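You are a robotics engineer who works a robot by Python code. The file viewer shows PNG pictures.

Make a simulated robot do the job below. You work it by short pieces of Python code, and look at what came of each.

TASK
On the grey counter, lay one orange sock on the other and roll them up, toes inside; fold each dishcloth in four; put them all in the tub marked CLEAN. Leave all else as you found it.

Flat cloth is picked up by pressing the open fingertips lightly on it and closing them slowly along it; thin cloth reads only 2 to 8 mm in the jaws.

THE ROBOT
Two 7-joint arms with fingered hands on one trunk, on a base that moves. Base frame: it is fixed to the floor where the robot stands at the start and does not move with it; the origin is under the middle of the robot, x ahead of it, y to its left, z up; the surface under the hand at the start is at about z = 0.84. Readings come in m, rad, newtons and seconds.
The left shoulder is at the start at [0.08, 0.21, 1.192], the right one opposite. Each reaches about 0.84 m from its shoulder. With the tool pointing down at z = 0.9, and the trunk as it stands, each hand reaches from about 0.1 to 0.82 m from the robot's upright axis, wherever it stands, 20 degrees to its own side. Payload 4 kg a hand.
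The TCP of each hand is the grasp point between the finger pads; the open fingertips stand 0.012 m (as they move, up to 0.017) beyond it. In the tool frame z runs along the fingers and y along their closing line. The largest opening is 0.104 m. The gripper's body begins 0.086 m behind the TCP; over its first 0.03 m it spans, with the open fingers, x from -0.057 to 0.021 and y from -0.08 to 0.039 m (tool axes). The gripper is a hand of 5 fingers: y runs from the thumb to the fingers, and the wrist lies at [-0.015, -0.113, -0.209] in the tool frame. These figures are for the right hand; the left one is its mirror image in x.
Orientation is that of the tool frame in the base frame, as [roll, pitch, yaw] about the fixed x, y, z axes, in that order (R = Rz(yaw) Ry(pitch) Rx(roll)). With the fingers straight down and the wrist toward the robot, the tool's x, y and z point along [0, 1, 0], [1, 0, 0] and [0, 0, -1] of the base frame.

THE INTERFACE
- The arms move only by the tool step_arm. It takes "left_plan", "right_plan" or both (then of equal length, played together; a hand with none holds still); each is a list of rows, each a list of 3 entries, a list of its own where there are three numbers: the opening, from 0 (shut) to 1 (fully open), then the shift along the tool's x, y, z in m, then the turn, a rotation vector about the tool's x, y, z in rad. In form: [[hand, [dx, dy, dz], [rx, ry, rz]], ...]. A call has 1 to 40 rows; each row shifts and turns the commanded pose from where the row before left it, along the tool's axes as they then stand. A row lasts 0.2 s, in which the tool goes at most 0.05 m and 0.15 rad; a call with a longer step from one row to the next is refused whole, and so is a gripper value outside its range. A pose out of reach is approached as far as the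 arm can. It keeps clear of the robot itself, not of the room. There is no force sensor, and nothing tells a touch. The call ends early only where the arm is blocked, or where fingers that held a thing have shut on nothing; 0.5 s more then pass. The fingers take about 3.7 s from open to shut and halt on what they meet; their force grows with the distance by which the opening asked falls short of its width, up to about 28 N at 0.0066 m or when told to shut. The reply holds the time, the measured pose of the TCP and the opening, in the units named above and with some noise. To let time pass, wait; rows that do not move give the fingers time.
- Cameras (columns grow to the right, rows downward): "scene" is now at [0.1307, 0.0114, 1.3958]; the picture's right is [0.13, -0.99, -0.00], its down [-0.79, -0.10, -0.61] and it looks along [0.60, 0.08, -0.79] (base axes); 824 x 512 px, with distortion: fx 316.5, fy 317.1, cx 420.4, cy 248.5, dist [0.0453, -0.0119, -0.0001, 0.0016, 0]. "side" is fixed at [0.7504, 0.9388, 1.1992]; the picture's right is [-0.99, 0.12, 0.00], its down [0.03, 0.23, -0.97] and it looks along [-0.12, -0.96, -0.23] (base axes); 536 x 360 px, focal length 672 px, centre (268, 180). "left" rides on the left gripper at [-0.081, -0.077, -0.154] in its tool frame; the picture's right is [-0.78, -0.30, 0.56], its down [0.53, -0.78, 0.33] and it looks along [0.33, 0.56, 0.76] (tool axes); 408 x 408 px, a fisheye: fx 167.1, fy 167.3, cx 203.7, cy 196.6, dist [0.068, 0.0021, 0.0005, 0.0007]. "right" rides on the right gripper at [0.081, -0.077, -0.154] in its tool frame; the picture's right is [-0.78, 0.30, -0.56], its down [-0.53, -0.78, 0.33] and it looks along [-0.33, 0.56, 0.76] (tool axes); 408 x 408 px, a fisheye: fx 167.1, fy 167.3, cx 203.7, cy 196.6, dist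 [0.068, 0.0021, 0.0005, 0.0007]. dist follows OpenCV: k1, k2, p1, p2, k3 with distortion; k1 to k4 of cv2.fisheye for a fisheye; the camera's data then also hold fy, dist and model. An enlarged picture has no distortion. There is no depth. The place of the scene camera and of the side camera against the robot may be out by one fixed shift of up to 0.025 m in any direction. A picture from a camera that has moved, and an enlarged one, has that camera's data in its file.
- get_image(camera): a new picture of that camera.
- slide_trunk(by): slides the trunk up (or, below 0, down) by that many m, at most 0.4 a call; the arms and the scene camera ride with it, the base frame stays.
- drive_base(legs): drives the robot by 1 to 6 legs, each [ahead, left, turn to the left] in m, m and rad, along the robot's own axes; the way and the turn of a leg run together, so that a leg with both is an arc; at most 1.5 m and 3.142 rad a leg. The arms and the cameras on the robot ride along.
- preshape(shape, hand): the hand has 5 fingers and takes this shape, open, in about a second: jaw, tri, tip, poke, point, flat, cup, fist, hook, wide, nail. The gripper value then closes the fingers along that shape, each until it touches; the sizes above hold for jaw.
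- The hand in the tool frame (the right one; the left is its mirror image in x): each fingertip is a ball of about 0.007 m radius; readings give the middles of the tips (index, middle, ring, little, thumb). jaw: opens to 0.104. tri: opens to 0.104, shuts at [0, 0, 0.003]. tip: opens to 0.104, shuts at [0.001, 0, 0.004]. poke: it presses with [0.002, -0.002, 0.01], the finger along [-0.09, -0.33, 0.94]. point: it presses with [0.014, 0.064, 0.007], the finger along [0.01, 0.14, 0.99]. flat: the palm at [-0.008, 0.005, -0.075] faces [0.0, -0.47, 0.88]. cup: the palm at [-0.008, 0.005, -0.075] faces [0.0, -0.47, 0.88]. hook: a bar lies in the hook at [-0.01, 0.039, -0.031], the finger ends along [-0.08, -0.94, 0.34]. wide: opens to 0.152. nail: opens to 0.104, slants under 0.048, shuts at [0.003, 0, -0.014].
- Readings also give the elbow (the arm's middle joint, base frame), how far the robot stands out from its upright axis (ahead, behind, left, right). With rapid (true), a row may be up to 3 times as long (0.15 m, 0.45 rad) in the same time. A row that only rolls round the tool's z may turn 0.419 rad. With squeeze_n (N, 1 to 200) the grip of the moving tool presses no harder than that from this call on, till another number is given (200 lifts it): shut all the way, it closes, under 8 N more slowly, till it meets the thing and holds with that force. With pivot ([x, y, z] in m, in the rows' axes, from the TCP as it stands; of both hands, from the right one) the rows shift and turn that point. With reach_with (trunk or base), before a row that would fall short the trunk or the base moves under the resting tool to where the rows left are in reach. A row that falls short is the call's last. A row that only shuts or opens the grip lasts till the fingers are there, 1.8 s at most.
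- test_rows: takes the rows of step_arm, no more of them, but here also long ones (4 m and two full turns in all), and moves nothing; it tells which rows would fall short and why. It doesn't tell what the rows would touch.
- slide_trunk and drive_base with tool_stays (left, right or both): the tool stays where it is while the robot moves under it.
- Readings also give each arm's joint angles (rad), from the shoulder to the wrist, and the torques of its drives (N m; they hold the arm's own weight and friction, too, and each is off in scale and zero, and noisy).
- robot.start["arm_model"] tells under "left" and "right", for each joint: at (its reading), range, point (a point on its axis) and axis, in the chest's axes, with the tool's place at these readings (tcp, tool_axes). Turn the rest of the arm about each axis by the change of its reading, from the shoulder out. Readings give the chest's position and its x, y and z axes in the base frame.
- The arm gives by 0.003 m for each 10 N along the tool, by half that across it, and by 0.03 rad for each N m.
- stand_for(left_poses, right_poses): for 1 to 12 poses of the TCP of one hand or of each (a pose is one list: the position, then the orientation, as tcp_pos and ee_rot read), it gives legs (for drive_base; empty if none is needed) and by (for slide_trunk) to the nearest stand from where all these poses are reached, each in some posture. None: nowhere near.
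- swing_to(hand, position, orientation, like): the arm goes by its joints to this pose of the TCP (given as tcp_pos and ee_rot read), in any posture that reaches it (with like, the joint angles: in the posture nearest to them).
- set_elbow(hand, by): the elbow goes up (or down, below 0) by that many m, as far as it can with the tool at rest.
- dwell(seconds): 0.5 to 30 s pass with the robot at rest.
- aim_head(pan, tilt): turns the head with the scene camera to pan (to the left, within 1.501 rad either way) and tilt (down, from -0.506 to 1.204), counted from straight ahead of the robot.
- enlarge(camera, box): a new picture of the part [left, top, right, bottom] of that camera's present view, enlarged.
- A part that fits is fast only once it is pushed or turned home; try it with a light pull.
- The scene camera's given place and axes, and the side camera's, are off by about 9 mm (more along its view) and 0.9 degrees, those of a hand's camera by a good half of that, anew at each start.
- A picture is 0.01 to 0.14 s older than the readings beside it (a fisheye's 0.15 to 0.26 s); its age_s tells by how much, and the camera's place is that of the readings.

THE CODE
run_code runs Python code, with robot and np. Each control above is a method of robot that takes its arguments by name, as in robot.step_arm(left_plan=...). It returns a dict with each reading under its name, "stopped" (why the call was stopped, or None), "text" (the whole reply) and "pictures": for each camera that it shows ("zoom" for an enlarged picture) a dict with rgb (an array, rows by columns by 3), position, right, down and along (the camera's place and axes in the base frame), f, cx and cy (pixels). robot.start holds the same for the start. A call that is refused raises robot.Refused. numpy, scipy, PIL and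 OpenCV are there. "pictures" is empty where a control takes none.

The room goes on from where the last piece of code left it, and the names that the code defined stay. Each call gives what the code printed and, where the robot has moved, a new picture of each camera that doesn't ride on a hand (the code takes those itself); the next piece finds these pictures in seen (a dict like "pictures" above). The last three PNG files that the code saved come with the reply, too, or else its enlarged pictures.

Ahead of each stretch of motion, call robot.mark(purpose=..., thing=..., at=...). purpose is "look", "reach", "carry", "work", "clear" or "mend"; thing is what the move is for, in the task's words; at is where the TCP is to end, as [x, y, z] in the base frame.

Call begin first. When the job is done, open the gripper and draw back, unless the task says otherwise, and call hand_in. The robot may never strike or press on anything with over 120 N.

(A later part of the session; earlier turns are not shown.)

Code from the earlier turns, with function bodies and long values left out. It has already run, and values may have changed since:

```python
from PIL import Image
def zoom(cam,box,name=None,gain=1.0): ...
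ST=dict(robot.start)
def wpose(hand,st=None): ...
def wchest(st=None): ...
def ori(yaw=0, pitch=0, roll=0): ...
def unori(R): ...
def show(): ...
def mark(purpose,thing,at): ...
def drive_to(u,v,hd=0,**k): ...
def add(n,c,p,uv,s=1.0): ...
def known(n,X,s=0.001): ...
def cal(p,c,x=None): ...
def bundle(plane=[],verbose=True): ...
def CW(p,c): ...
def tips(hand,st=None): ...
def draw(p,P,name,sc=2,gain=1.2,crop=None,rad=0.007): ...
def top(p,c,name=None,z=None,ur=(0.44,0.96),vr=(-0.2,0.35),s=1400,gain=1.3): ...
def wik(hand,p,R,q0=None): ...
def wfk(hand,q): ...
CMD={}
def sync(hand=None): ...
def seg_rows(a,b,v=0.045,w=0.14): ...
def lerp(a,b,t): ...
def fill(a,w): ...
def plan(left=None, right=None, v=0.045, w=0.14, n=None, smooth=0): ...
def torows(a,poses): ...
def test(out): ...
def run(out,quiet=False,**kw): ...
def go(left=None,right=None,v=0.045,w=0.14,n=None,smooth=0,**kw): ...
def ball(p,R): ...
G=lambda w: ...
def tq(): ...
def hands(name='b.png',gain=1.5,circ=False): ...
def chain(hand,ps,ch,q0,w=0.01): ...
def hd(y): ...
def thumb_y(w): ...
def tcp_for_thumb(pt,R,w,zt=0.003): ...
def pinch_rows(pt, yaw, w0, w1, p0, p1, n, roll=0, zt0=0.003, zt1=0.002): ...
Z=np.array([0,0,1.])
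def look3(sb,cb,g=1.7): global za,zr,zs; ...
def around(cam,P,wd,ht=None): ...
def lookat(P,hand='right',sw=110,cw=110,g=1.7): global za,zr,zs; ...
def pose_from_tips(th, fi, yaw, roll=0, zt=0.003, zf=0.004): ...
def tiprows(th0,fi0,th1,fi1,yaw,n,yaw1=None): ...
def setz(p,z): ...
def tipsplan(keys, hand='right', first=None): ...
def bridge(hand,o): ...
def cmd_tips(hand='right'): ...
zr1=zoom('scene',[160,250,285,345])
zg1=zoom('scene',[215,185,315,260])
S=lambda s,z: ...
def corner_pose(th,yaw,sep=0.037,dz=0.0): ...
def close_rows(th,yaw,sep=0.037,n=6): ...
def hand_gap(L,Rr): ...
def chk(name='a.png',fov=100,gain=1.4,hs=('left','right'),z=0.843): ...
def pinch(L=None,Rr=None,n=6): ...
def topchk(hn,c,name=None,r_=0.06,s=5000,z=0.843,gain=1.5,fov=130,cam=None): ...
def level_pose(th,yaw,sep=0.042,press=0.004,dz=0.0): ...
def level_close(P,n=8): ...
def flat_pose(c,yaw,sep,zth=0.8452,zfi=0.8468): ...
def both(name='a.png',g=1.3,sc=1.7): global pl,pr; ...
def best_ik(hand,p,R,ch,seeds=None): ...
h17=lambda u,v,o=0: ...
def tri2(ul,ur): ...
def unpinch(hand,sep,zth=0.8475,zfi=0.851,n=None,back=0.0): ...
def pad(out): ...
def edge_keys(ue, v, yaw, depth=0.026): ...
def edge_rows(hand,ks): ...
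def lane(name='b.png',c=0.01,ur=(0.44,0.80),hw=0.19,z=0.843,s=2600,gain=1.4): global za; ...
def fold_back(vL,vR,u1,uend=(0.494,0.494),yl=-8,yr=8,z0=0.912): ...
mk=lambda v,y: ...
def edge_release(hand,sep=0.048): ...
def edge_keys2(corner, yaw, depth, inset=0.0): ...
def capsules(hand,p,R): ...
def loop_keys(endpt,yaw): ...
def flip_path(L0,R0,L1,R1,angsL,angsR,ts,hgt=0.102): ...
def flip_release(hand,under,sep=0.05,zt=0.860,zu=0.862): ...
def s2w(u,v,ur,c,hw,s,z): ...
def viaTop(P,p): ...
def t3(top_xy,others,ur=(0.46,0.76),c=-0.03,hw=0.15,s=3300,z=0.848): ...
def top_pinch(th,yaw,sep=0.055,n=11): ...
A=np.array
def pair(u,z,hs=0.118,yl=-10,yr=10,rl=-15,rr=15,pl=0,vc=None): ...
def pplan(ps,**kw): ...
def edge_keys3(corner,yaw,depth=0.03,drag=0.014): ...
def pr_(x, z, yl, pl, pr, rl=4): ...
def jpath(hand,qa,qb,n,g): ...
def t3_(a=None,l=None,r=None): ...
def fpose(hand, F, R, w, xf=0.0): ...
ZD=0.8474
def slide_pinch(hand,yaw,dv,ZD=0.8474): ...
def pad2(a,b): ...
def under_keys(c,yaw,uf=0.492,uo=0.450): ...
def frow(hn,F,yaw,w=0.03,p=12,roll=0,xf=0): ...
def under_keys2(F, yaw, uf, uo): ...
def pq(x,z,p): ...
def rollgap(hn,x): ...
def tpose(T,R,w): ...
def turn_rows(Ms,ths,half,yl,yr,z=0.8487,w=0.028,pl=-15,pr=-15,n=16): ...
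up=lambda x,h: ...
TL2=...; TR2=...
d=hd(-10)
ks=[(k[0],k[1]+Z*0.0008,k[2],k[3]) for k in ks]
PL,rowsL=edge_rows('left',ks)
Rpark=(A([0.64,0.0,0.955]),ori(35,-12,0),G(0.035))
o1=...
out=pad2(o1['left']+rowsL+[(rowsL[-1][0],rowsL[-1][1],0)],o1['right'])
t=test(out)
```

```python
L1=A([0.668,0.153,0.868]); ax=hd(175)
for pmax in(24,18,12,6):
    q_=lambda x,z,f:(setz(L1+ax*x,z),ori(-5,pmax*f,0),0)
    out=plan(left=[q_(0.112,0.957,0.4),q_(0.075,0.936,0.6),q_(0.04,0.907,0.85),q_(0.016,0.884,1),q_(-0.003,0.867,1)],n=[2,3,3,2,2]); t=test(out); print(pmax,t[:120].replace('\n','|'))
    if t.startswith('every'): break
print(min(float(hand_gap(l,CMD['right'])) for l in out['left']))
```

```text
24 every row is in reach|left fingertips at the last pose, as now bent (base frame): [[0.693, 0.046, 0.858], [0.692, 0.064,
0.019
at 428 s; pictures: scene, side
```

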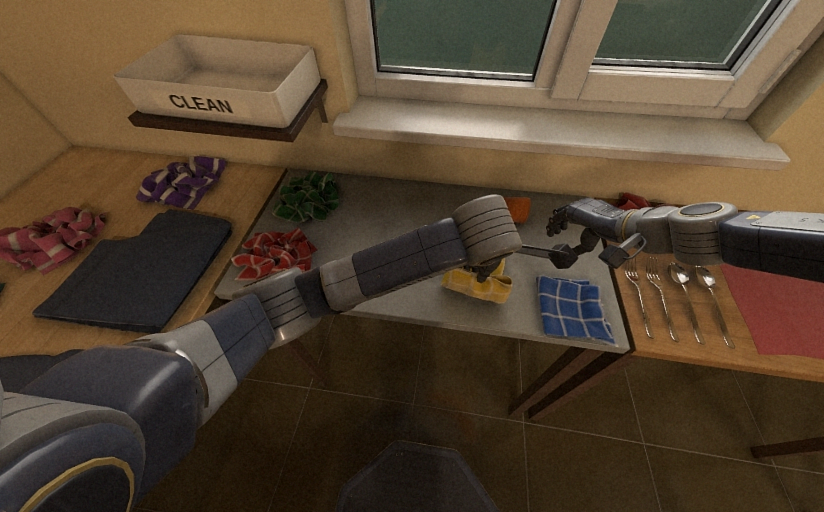

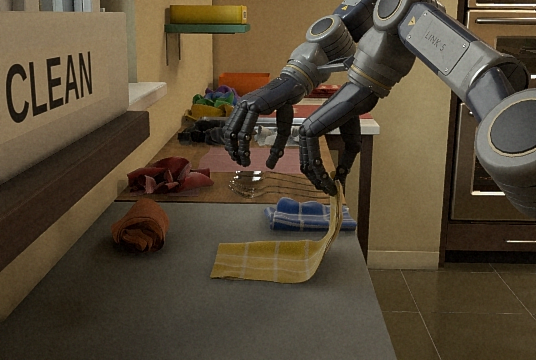

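```python
r=run(out)
zs=zoom('side',around('side',A([0.62,0.18,0.86]),160),'a.png',1.9)
zr=zoom('right',around('right',A([0.62,0.15,0.86]),130),'b.png',1.4)
lane('c.png',c=0.15,ur=(0.50,0.74),hw=0.13,z=0.85,s=3200)
```

```text
left at [0.6708 0.1506 0.8672] [-5.1 24.  -0.1] err mm [-0.2 -2.1  0.2] rot 0.002 w 0.001 q [-0.36  1.16 -0.83  0.34  0.63 -1.21  0.56]
at 431 s; pictures: scene, side, a.png, b.png, c.png
```

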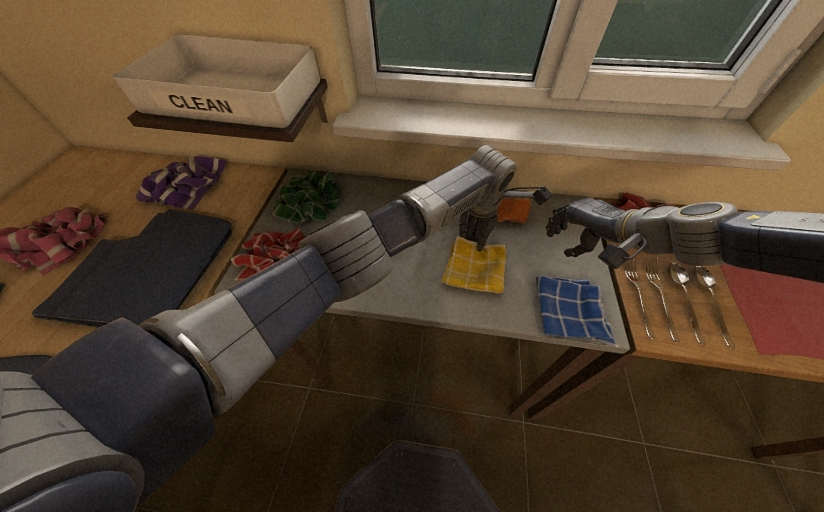

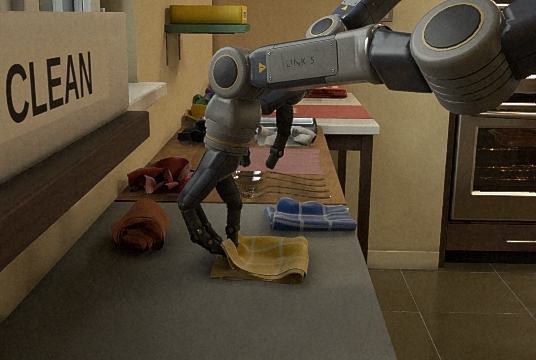

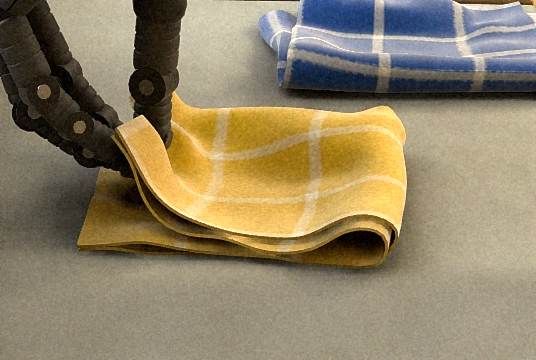

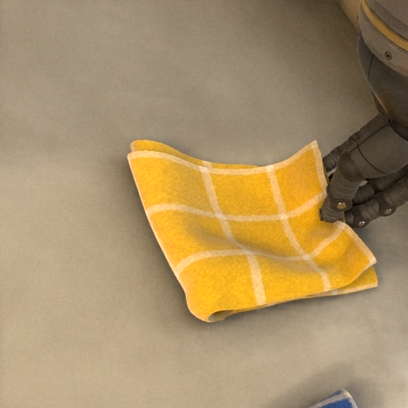

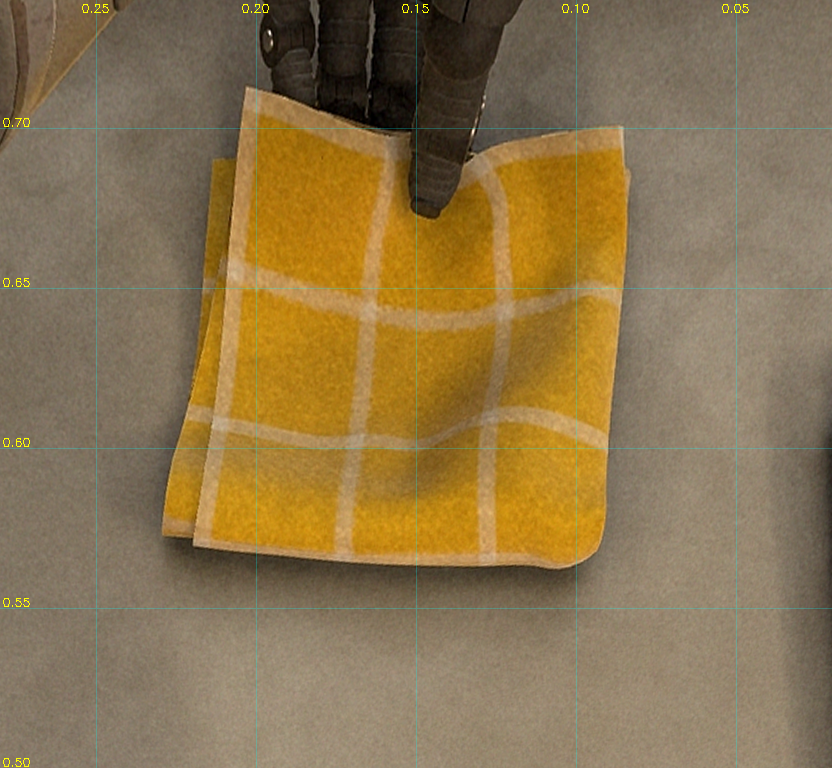

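```python
th,fi=cmd_tips('left'); yaw=-5; d=hd(yaw); t1=th+d*0.005
o=bridge('left',tipsplan([(th,fi,yaw,0),(setz(t1,0.866),setz(t1+d*0.028,0.8605),yaw,3),(setz(t1,0.860),setz(t1+d*0.046,0.861),yaw,3),(setz(t1+d*0.004,0.857),setz(t1+d*0.048,0.864),yaw,2),(setz(t1+d*0.004,0.885),setz(t1+d*0.048,0.89),yaw,2),(setz(t1,0.91),setz(t1+d*0.046,0.913),yaw,1)]))
t=test({'left':o}); print(len(o),t[:100],min(rollgap('left',x) for x in o))
if t.startswith('every'):
    mark('clear','yellow dishcloth',o[-1][0]); r=run({'left':o})
    zs=zoom('side',around('side',A([0.62,0.18,0.86]),160),'a.png',1.9)
    zr=zoom('right',around('right',A([0.62,0.15,0.86]),130),'b.png',1.4)
    za=zoom('scene',around('scene',A([0.60,0.63,0.86]),120),'c.png',1.9)
```

```text
12 every row is in reach
left fingertips at the last pose, as now bent (base frame): [[0.715, 0.041, 0. 0.043
left at [0.689  0.1491 0.9152] [-4.9 -4.8 -0. ] err mm [-0.7 -2.   0.2] rot 0.004 w 0.0285 q [-0.1   0.95 -1.07  1.04  0.2  -1.16  0.98]
at 434 s; pictures: scene, side, a.png, b.png, c.png
```

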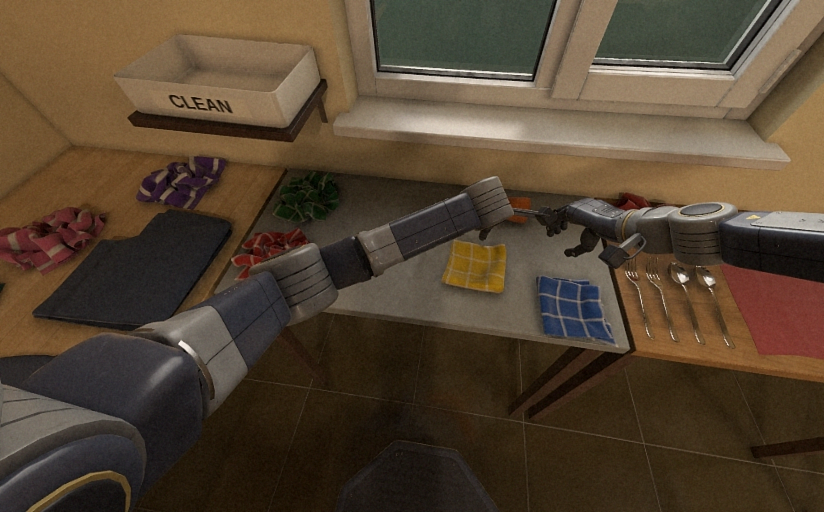

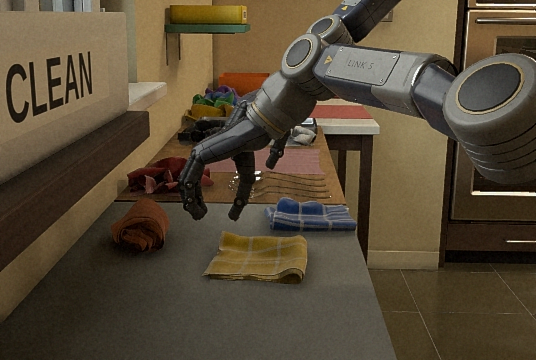

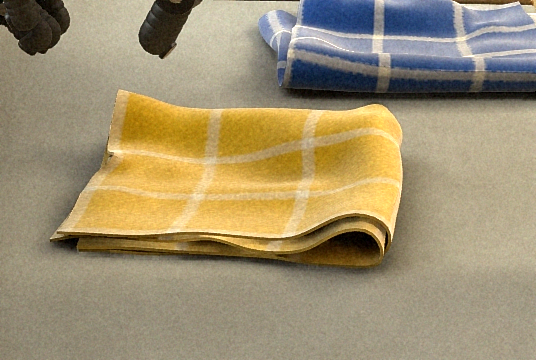

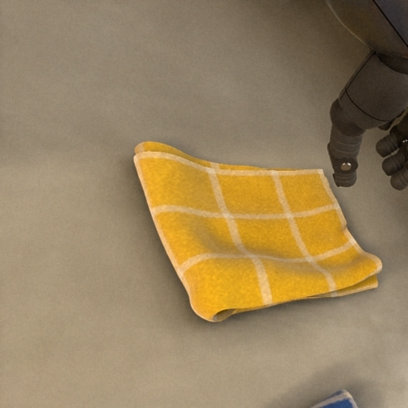

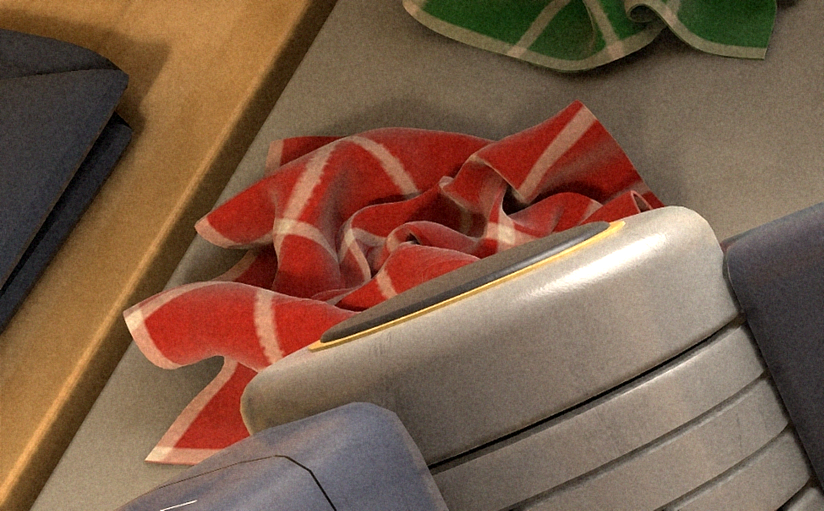

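```python
top(zr1,'scene','a.png',z=0.845,ur=(0.48,0.74),vr=(0.49,0.77),s=3400,gain=1.9)
top(zg1,'scene','b.png',z=0.845,ur=(0.68,0.93),vr=(0.49,0.77),s=3400,gain=2.3)
Image.fromarray(np.clip(zr1['rgb']*1.9,0,255).astype(np.uint8)).save('c.png')
```

```text
at 434 s; pictures: a.png, b.png, c.png
```

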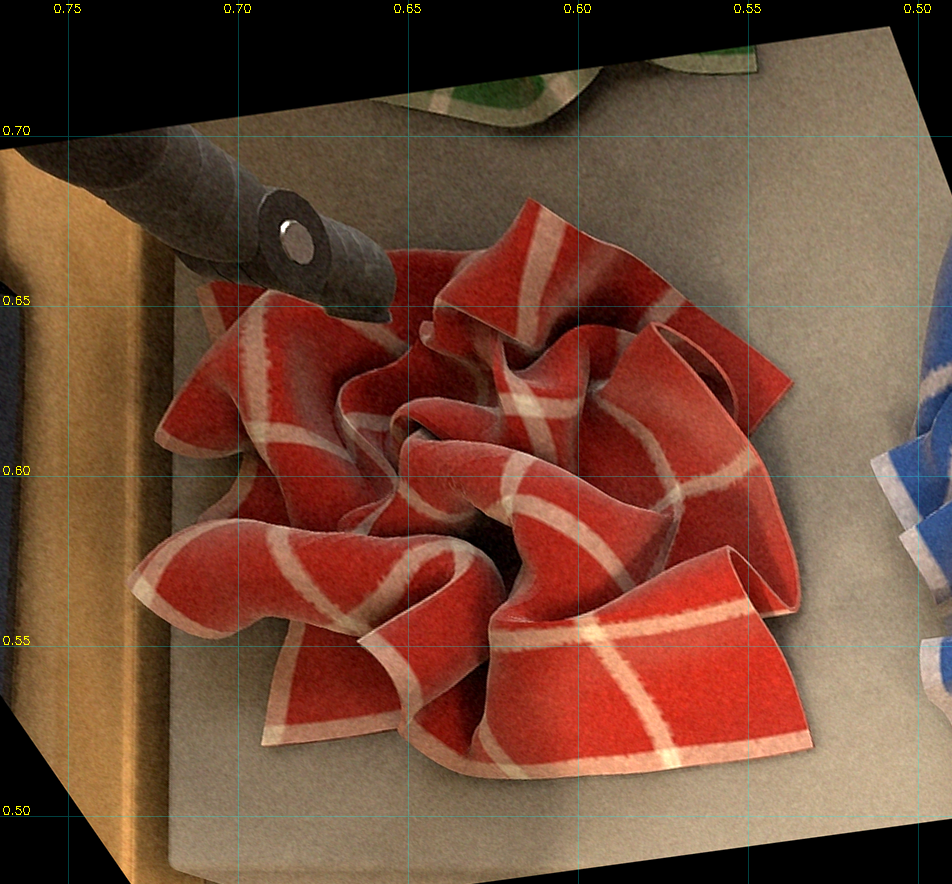

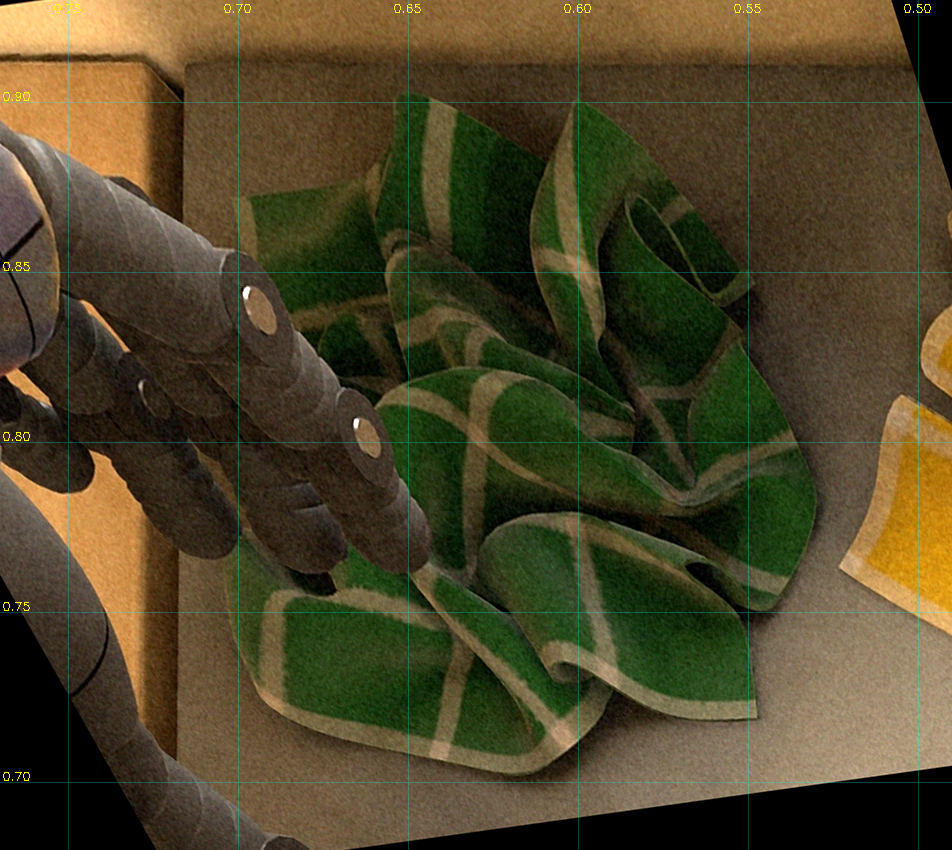

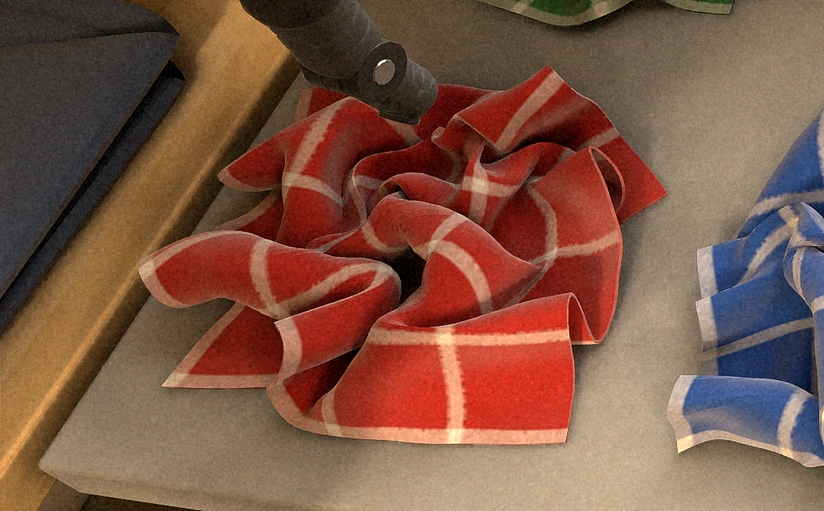

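```python
def boxgap(hn,x,lo=(0.698,0.537,1.085),hi=(0.93,0.86,1.20)):
    m=9
    for a,b,r_ in capsules(hn,*x[:2]):
        for t_ in np.linspace(0,1,6):
            p=a+(b-a)*t_; m=min(m,np.linalg.norm(np.maximum(0,np.maximum(A(lo)-p,p-A(hi))))-r_)
    return round(float(m),3)
Fn=A([0.536,0.548,ZD]); Ff=A([0.632,0.556,ZD])
res=[]
for yl in(-20,-40,-60,-80):
  for rl in(-8,0,10,20):
    for yr in(20,40,60,80):
      for rr in(-20,-10,0,8):
        a=frow('left',Ff,yl,0.025,14,rl,1 if rl>3 else 0); b=frow('right',Fn,yr,0.025,14,rr,1 if rr<-3 else 0)
        res.append(('Lfar',yl,rl,yr,rr,float(hand_gap(a,b)),boxgap('left',a)))
        a=frow('left',Fn,yl,0.025,14,rl,1 if rl>3 else 0); b=frow('right',Ff,yr,0.025,14,rr,1 if rr<-3 else 0)
        res.append(('Rfar',yl,rl,yr,rr,float(hand_gap(a,b)),boxgap('right',b)))
for k in('Lfar','Rfar'):
    for x in sorted([x for x in res if x[0]==k and x[6]>0.01],key=lambda x:-x[5])[:10]: print(x)
```

```text
('Lfar', -60, -8, 20, 8, 0.027, 0.013)
('Lfar', -80, 0, 60, -20, 0.027, 0.012)
('Lfar', -60, -8, 40, 8, 0.025, 0.013)
('Lfar', -80, 10, 80, -20, 0.025, 0.038)
('Lfar', -80, 0, 80, -20, 0.024, 0.012)
('Lfar', -80, 0, 20, 0, 0.021, 0.012)
('Lfar', -80, 0, 20, 8, 0.021, 0.012)
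('Lfar', -60, -8, 60, -20, 0.02, 0.013)
('Lfar', -80, 0, 80, -10, 0.019, 0.012)
('Lfar', -80, 10, 60, -20, 0.018, 0.038)
('Rfar', -20, -8, 80, 8, 0.031, 0.017)
('Rfar', -20, 0, 80, 8, 0.03, 0.017)
('Rfar', -40, 20, 80, 8, 0.03, 0.017)
('Rfar', -60, 20, 80, 8, 0.024, 0.017)
('Rfar', -20, 10, 80, 8, 0.023, 0.017)
('Rfar', -80, 20, 80, 8, 0.023, 0.017)
('Rfar', -20, 20, 80, 8, 0.022, 0.017)
('Rfar', -40, 10, 80, 8, 0.022, 0.017)
('Rfar', -60, 10, 80, 8, 0.022, 0.017)
('Rfar', -40, 0, 80, 8, 0.021, 0.017)
at 434 s; pictures: none, as the robot has not moved
```

```python
dv=0.39-0.223
Lr=(A([0.60,0.635-dv,0.965]),ori(-55,10,0),G(0.025)); Rr_=(A([0.505,0.50-dv,0.95]),ori(35,10,0),G(0.025))
best=None
for mid in[(A([0.58,0.12,0.96]),ori(25,-10,0)),(A([0.58,0.10,0.96]),ori(15,-5,0)),(A([0.58,0.12,0.96]),ori(25,0,10))]:
    Lw=[(A([0.66,0.30,0.955]),ori(-25,2,0),G(0.025)),Lr]; Rw=[(*mid,G(0.03)),Rr_]
    out=plan(left=Lw,right=Rw,smooth=2)
    o2=plan(left=Lw+[(A([0.48,0.34,0.86]),ori(-15,-20,0),0),(A([0.66,0.34,0.88]),ori(-3,20,0),0)],right=Rw+[(A([0.48,0.11,0.86]),ori(22,-20,0),0),(A([0.66,0.11,0.88]),ori(8,20,0),0)])
    t=test(o2); print(len(out['left']),t[:150].replace('\n','|'),min(float(hand_gap(l,r)) for l,r in zip(out['left'],out['right'])))
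    if t.startswith('every'): best=out; break
sh=lambda x:(x[0]+A([0,dv,0]),x[1],x[2]); print(boxgap('left',sh(Lr)))
```

```text
10 every row is in reach|left fingertips at the last pose, as now bent (base frame): [[0.719, 0.23, 0.869], [0.723, 0.247, 0.869], [0.728, 0.263, 0.873], 0.055
0.034
at 434 s; pictures: scene, side
```

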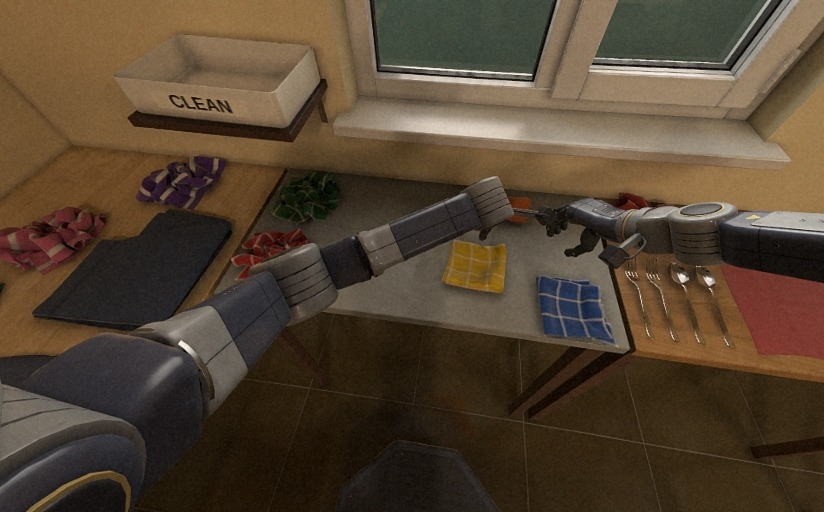

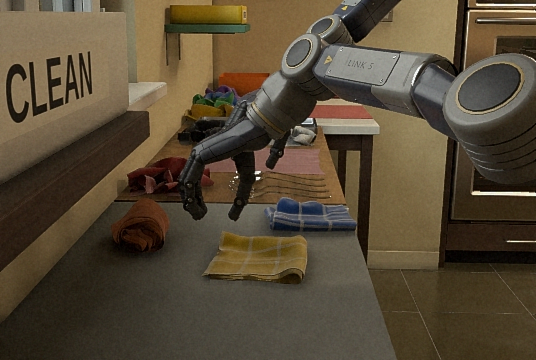

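```python
mark('reach','red dishcloth',[0.52,0.53,0.86]); r=run(best)
if not r['stopped']:
    print(ST['left_elbow'])
    drive_to(0.076,0.39); sync('left'); sync('right'); show()
    P=A([0.58,0.56,0.855])
    za=zoom('scene',around('scene',P,130),'a.png',1.8)
    zl=zoom('left',around('left',P,150),'b.png',1.5)
    zr=zoom('right',around('right',P,150),'c.png',1.5)
```

```text
left at [0.599  0.4682 0.9652] [-55.   10.2  -0.3] err mm [-1.   0.2  0.2] rot 0.006 w 0.024 q [ 0.87  0.97 -1.09  1.41  1.16 -1.49 -0.65]
right at [0.5046 0.3322 0.9494] [35.1 10.1  0.4] err mm [-0.4 -0.8 -0.6] rot 0.007 w 0.0246 q [-0.09  1.76 -2.15  1.54  1.29 -0.76  1.22]
[0.385, 0.581, 1.095]
left [0.602  0.64   0.9648] [-55.1  10.1  -0.4] w 0.024 q [ 0.87  0.97 -1.09  1.41  1.16 -1.49 -0.65] elb [0.3 0.8 1.1]
right [0.5069 0.5042 0.9493] [35.  10.2  0.3] w 0.0246 q [-0.09  1.76 -2.15  1.54  1.29 -0.76  1.22] elb [0.45 0.19 1.34]
base [0.078 0.393] -0.006 chest z 1.2725 t 439.5 stopped None
at 439 s; pictures: scene, side, a.png, b.png, c.png
```

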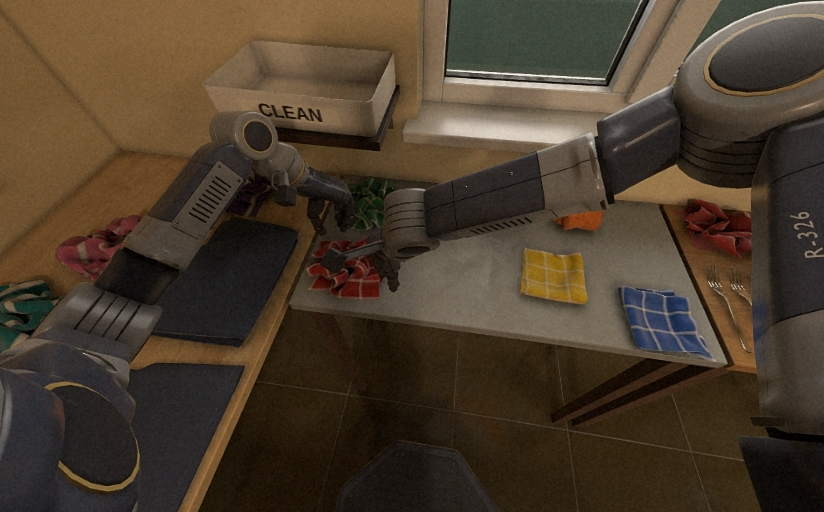

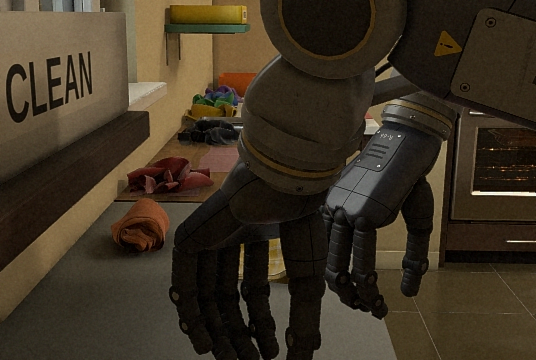

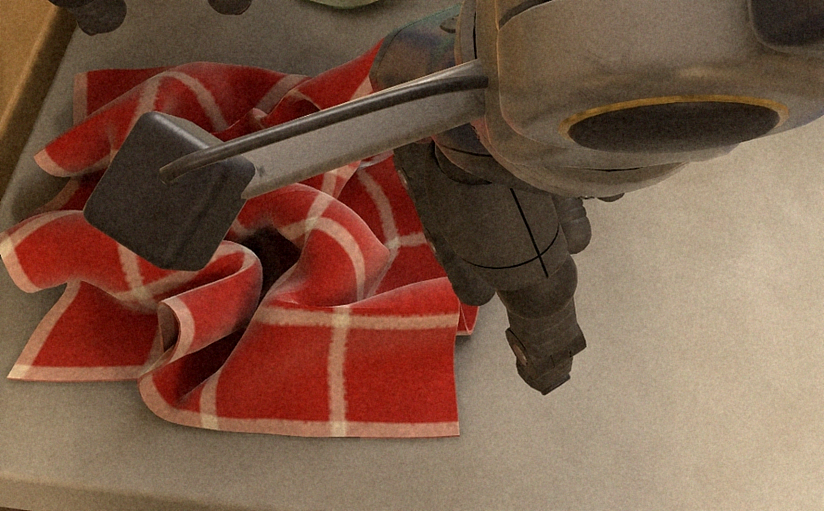

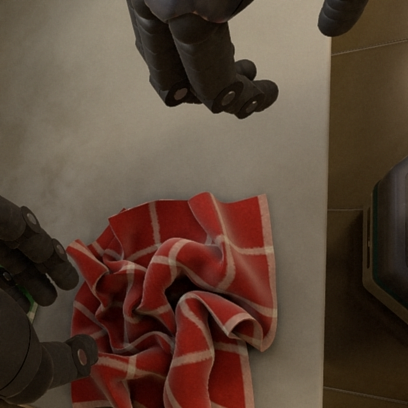

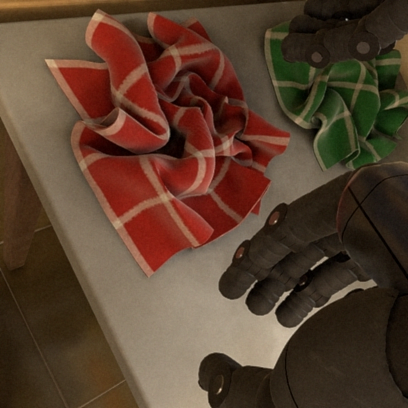

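```python
ca,cl,cr=CW(za,'scene'),CW(zl,'left'),CW(zr,'right')
RN=t3_((459,435),(266,194),(149,278)); t3_((338,432),(272,250),(117,224)); t3_((456,322),(212,194),(198,245)); RF=t3_(None,(124,208),(258,214)); t3_((7,378),None,(45,60))
P=A([0.61,0.555,0.855])
zl=zoom('left',around('left',P,75),'b.png',1.6); zr=zoom('right',around('right',P,75),'c.png',1.6)
```

```text
[0.5185 0.5354 0.8417] [0.003, 0.0031, 0.0017]
[0.5131 0.5774 0.8445] [0.0036, 0.0032, 0.0023]
[0.5521 0.5414 0.8627] [0.0027, 0.0028, 0.0027]
[0.622  0.5459 0.8501] [0.0017, 0.0017]
[0.5102 0.6865 0.8645] [0.0016, 0.0016]
at 439 s; pictures: b.png, c.png
```

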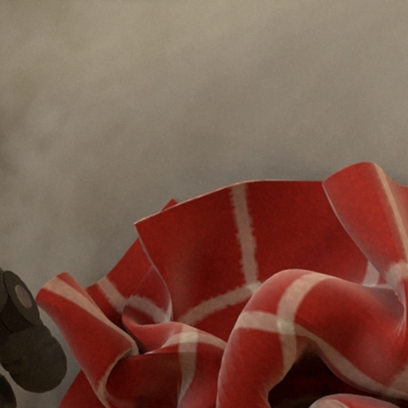

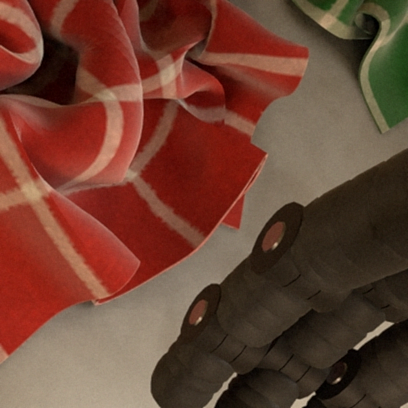

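```python
F0=A([0.536,0.551,ZD]); F1=A([0.503,0.305,ZD])
Rw=[frow('right',F0+A([-0.006,-0.006,0.04]),42,0.03,12),frow('right',F0+Z*0.01,42,0.03,12),frow('right',F0,42,0.03,12),frow('right',F0+A([-0.012,-0.05,0]),42,0.03,12)]
out=plan(right=Rw,n=[3,2,2,3]); t=test(out); print(t[:100],min(float(hand_gap(CMD['left'],x)) for x in out['right']))
if t.startswith('every'):
    mark('work','red dishcloth',F1); r=run(out)
    zr=zoom('right',around('right',F0+A([0,-0.04,0]),110),'a.png',1.6); print(tips('right').round(4)[:2])
```

```text
every row is in reach
right fingertips at the last pose, as now bent (base frame): [[0.583, 0.423, 0 0.052
right at [0.5078 0.4893 0.8562] [42.  11.5  0.3] err mm [1.1 0.5 0.5] rot 0.01 w 0.0291 q [-0.08  1.52 -2.22  1.4   1.14 -0.64  1.09]
[[0.5181 0.5067 0.8477]
 [0.5297 0.4947 0.848 ]]
at 442 s; pictures: scene, side, a.png
```

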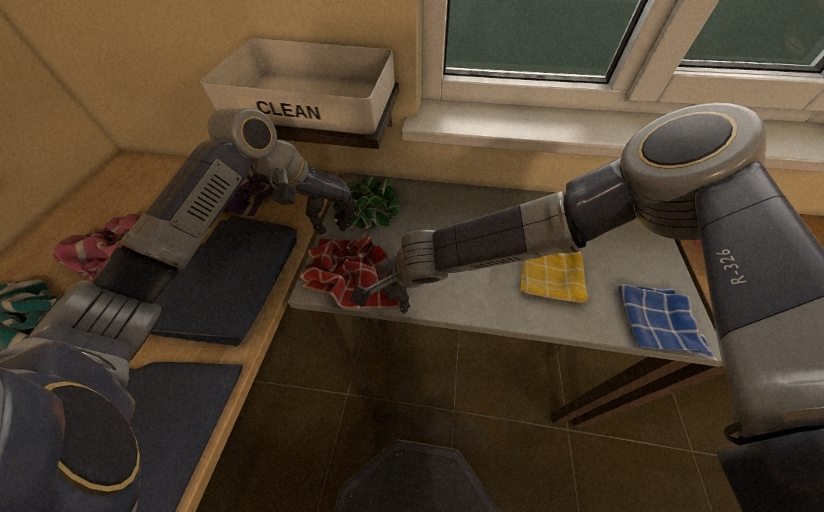

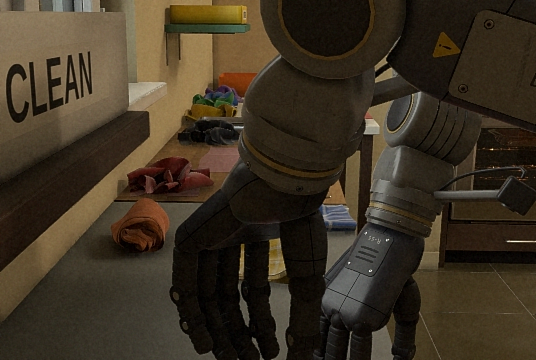

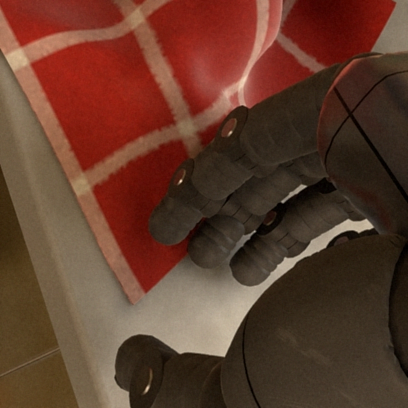

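```python
out=plan(right=[frow('right',[0.528,0.32,ZD],42,0.03,12)],n=[8])
r=run(out)
lane('a.png',c=0.50,ur=(0.44,0.76),hw=0.24,s=2200); both('b.png')
```

```text
right at [0.5101 0.3073 0.8566] [42.  11.5  0.4] err mm [-0.6 -0.5  0.9] rot 0.011 w 0.0298 q [ 0.54  1.52 -2.25  1.7   1.   -0.55  0.82]
at 445 s; pictures: scene, side, a.png, b.png
```

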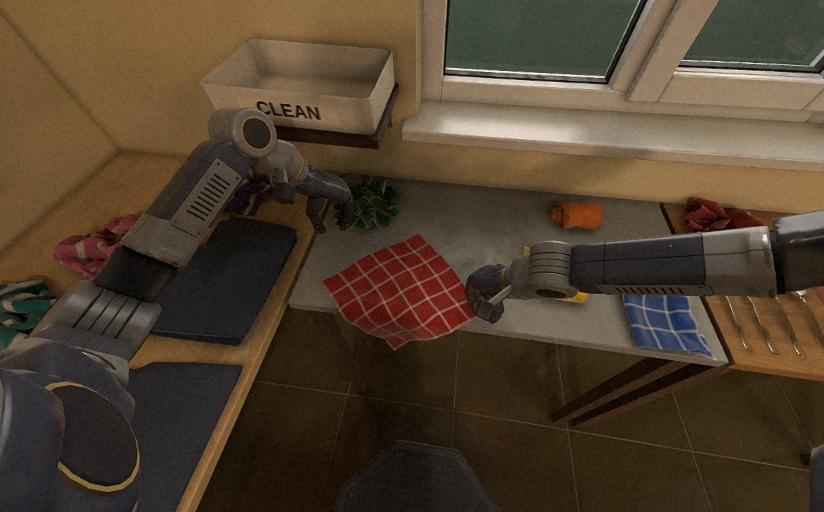

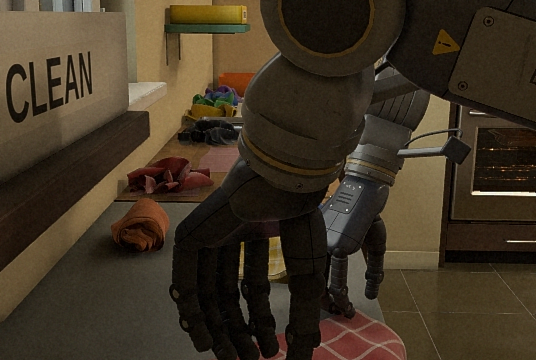

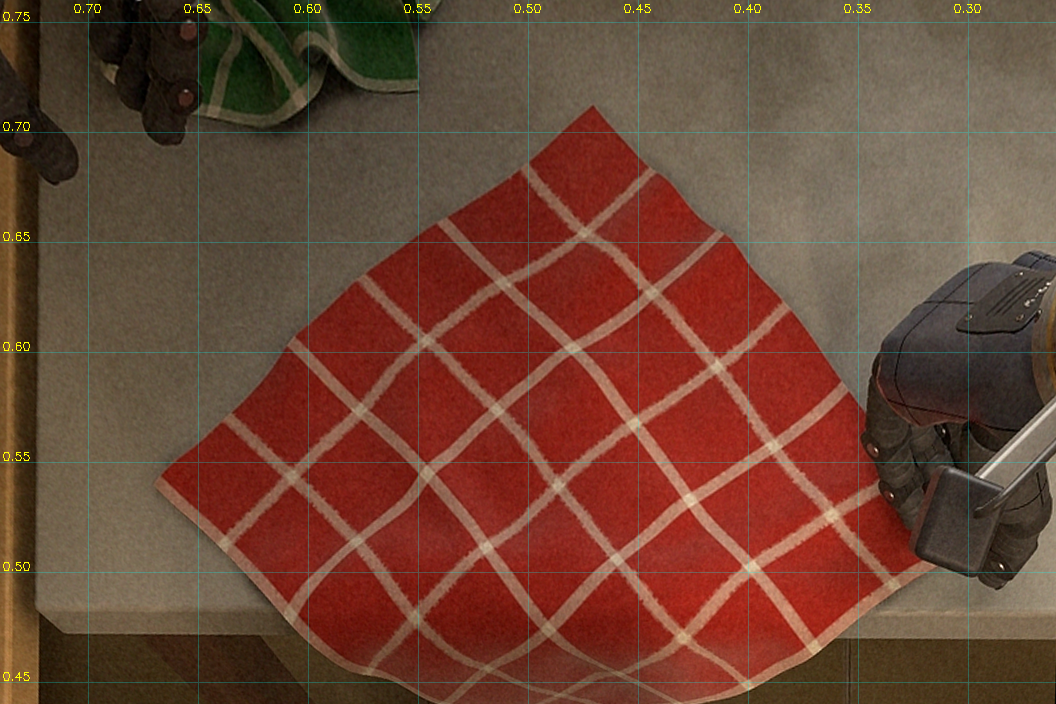

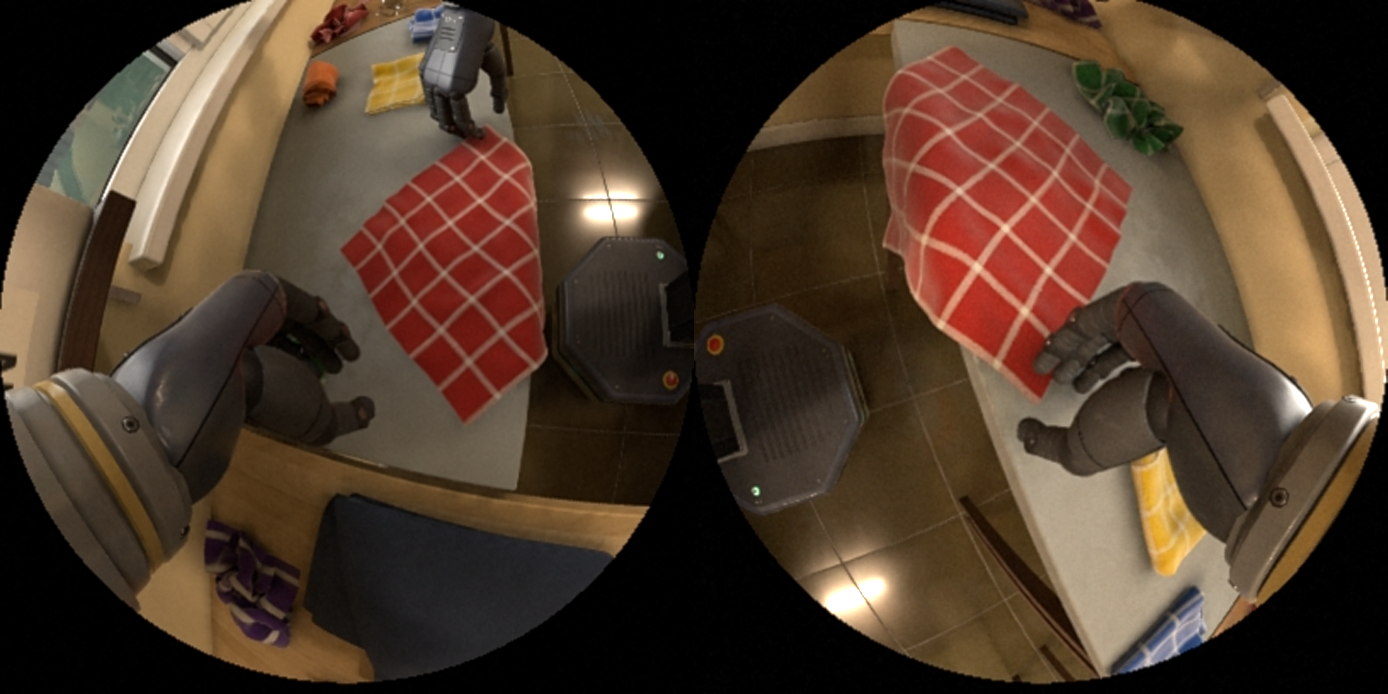

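```python
iR=tips('right')[0]; print(iR)
def red_path(yl0,yl1,pl,rl,n=10):
    L=[];Rr=[]
    for t_ in np.linspace(0,1,n+1):
        c=A([0.528,0.32,ZD])*(1-t_)+A([0.506,0.281,ZD])*t_; yr=42-8*t_
        Rr.append(frow('right',c,yr,0.03,12)); idx=c+0.0085*hd(yr+90)
        a=41.5*(1-t_)-1.0*t_
        L.append(tpose(setz(idx+hd(a)*0.222,0.8474),ori(yl0+(yl1-yl0)*t_,pl,rl),0.025))
    return L,Rr
for yl0,yl1,pl,rl in[(-45,-45,-20,-5),(-50,-60,-20,-5),(-50,-70,-18,0),(-30,-30,-20,-10)]:
    L,Rr=red_path(yl0,yl1,pl,rl)
    out=plan(left=[up(L[0],0.035),L[0]]+L[1:],right=[Rr[0],Rr[0]]+Rr[1:],n=[4,3]+[1]*10); t=test(out)
    print(yl0,yl1,len(out['left']),t[:110].replace('\n','|'),min(float(hand_gap(l,r)) for l,r in zip(out['left'],out['right'])),min(boxgap('left',x) for x in out['left']),L[0][0].round(3))
```

```text
[0.5209 0.325  0.8483]
-45 -45 18 every row is in reach|left fingertips at the last pose, as now bent (base frame): [[0.774, 0.14, 0.861], [0.78 0.038 0.028 [0.702 0.461 0.857]
-50 -60 18 every row is in reach|left fingertips at the last pose, as now bent (base frame): [[0.765, 0.137, 0.861], [0.7 0.063 0.02 [0.7   0.46  0.857]
-50 -70 18 left hand would fall short: row 18 (row 18: joint 4 at its end (1 is at the shoulder); short by 0.011 m and 0. 0.069 0.006 [0.7   0.459 0.857]
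-30 -30 18 every row is in reach|left fingertips at the last pose, as now bent (base frame): [[0.782, 0.145, 0.862], [0.7 0.029 0.027 [0.704 0.465 0.857]
at 446 s; pictures: scene, side
```

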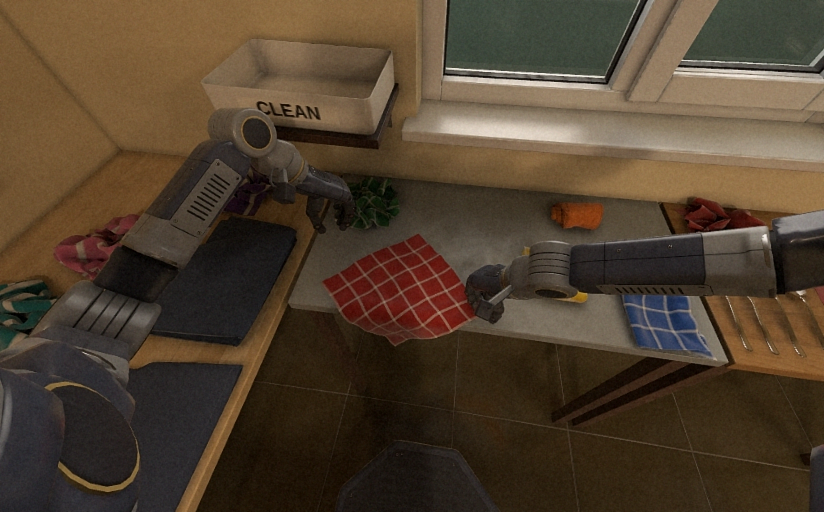

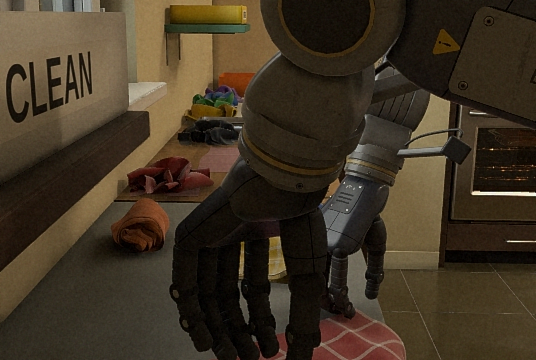

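```python
L,Rr=red_path(-45,-50,-20,-5)
out=plan(left=[up(L[0],0.035),L[0]]+L[1:],right=[Rr[0],Rr[0]]+Rr[1:],n=[4,3]+[1]*10)
mark('work','red dishcloth',L[-1][0]); r=run(out)
lane('a.png',c=0.42,ur=(0.42,0.78),hw=0.22,s=2400); topchk('right',A([0.495,0.28,0]),'b.png',r_=0.055); both('c.png')
```

```text
left at [0.7359 0.2673 0.8594] [-50.1 -19.9  -4.8] err mm [ 0.9 -3.2  2.2] rot 0.003 w 0.0234 q [-0.18  0.95 -0.78  0.45  1.49 -0.5  -0.96]
right at [0.4875 0.2703 0.8568] [34.2 11.7  0.2] err mm [ 0.2 -1.1  1.1] rot 0.006 w 0.0294 q [ 0.7   1.48 -2.24  1.82  0.82 -0.64  0.97]
at 450 s; pictures: scene, side, a.png, b.png, c.png
```

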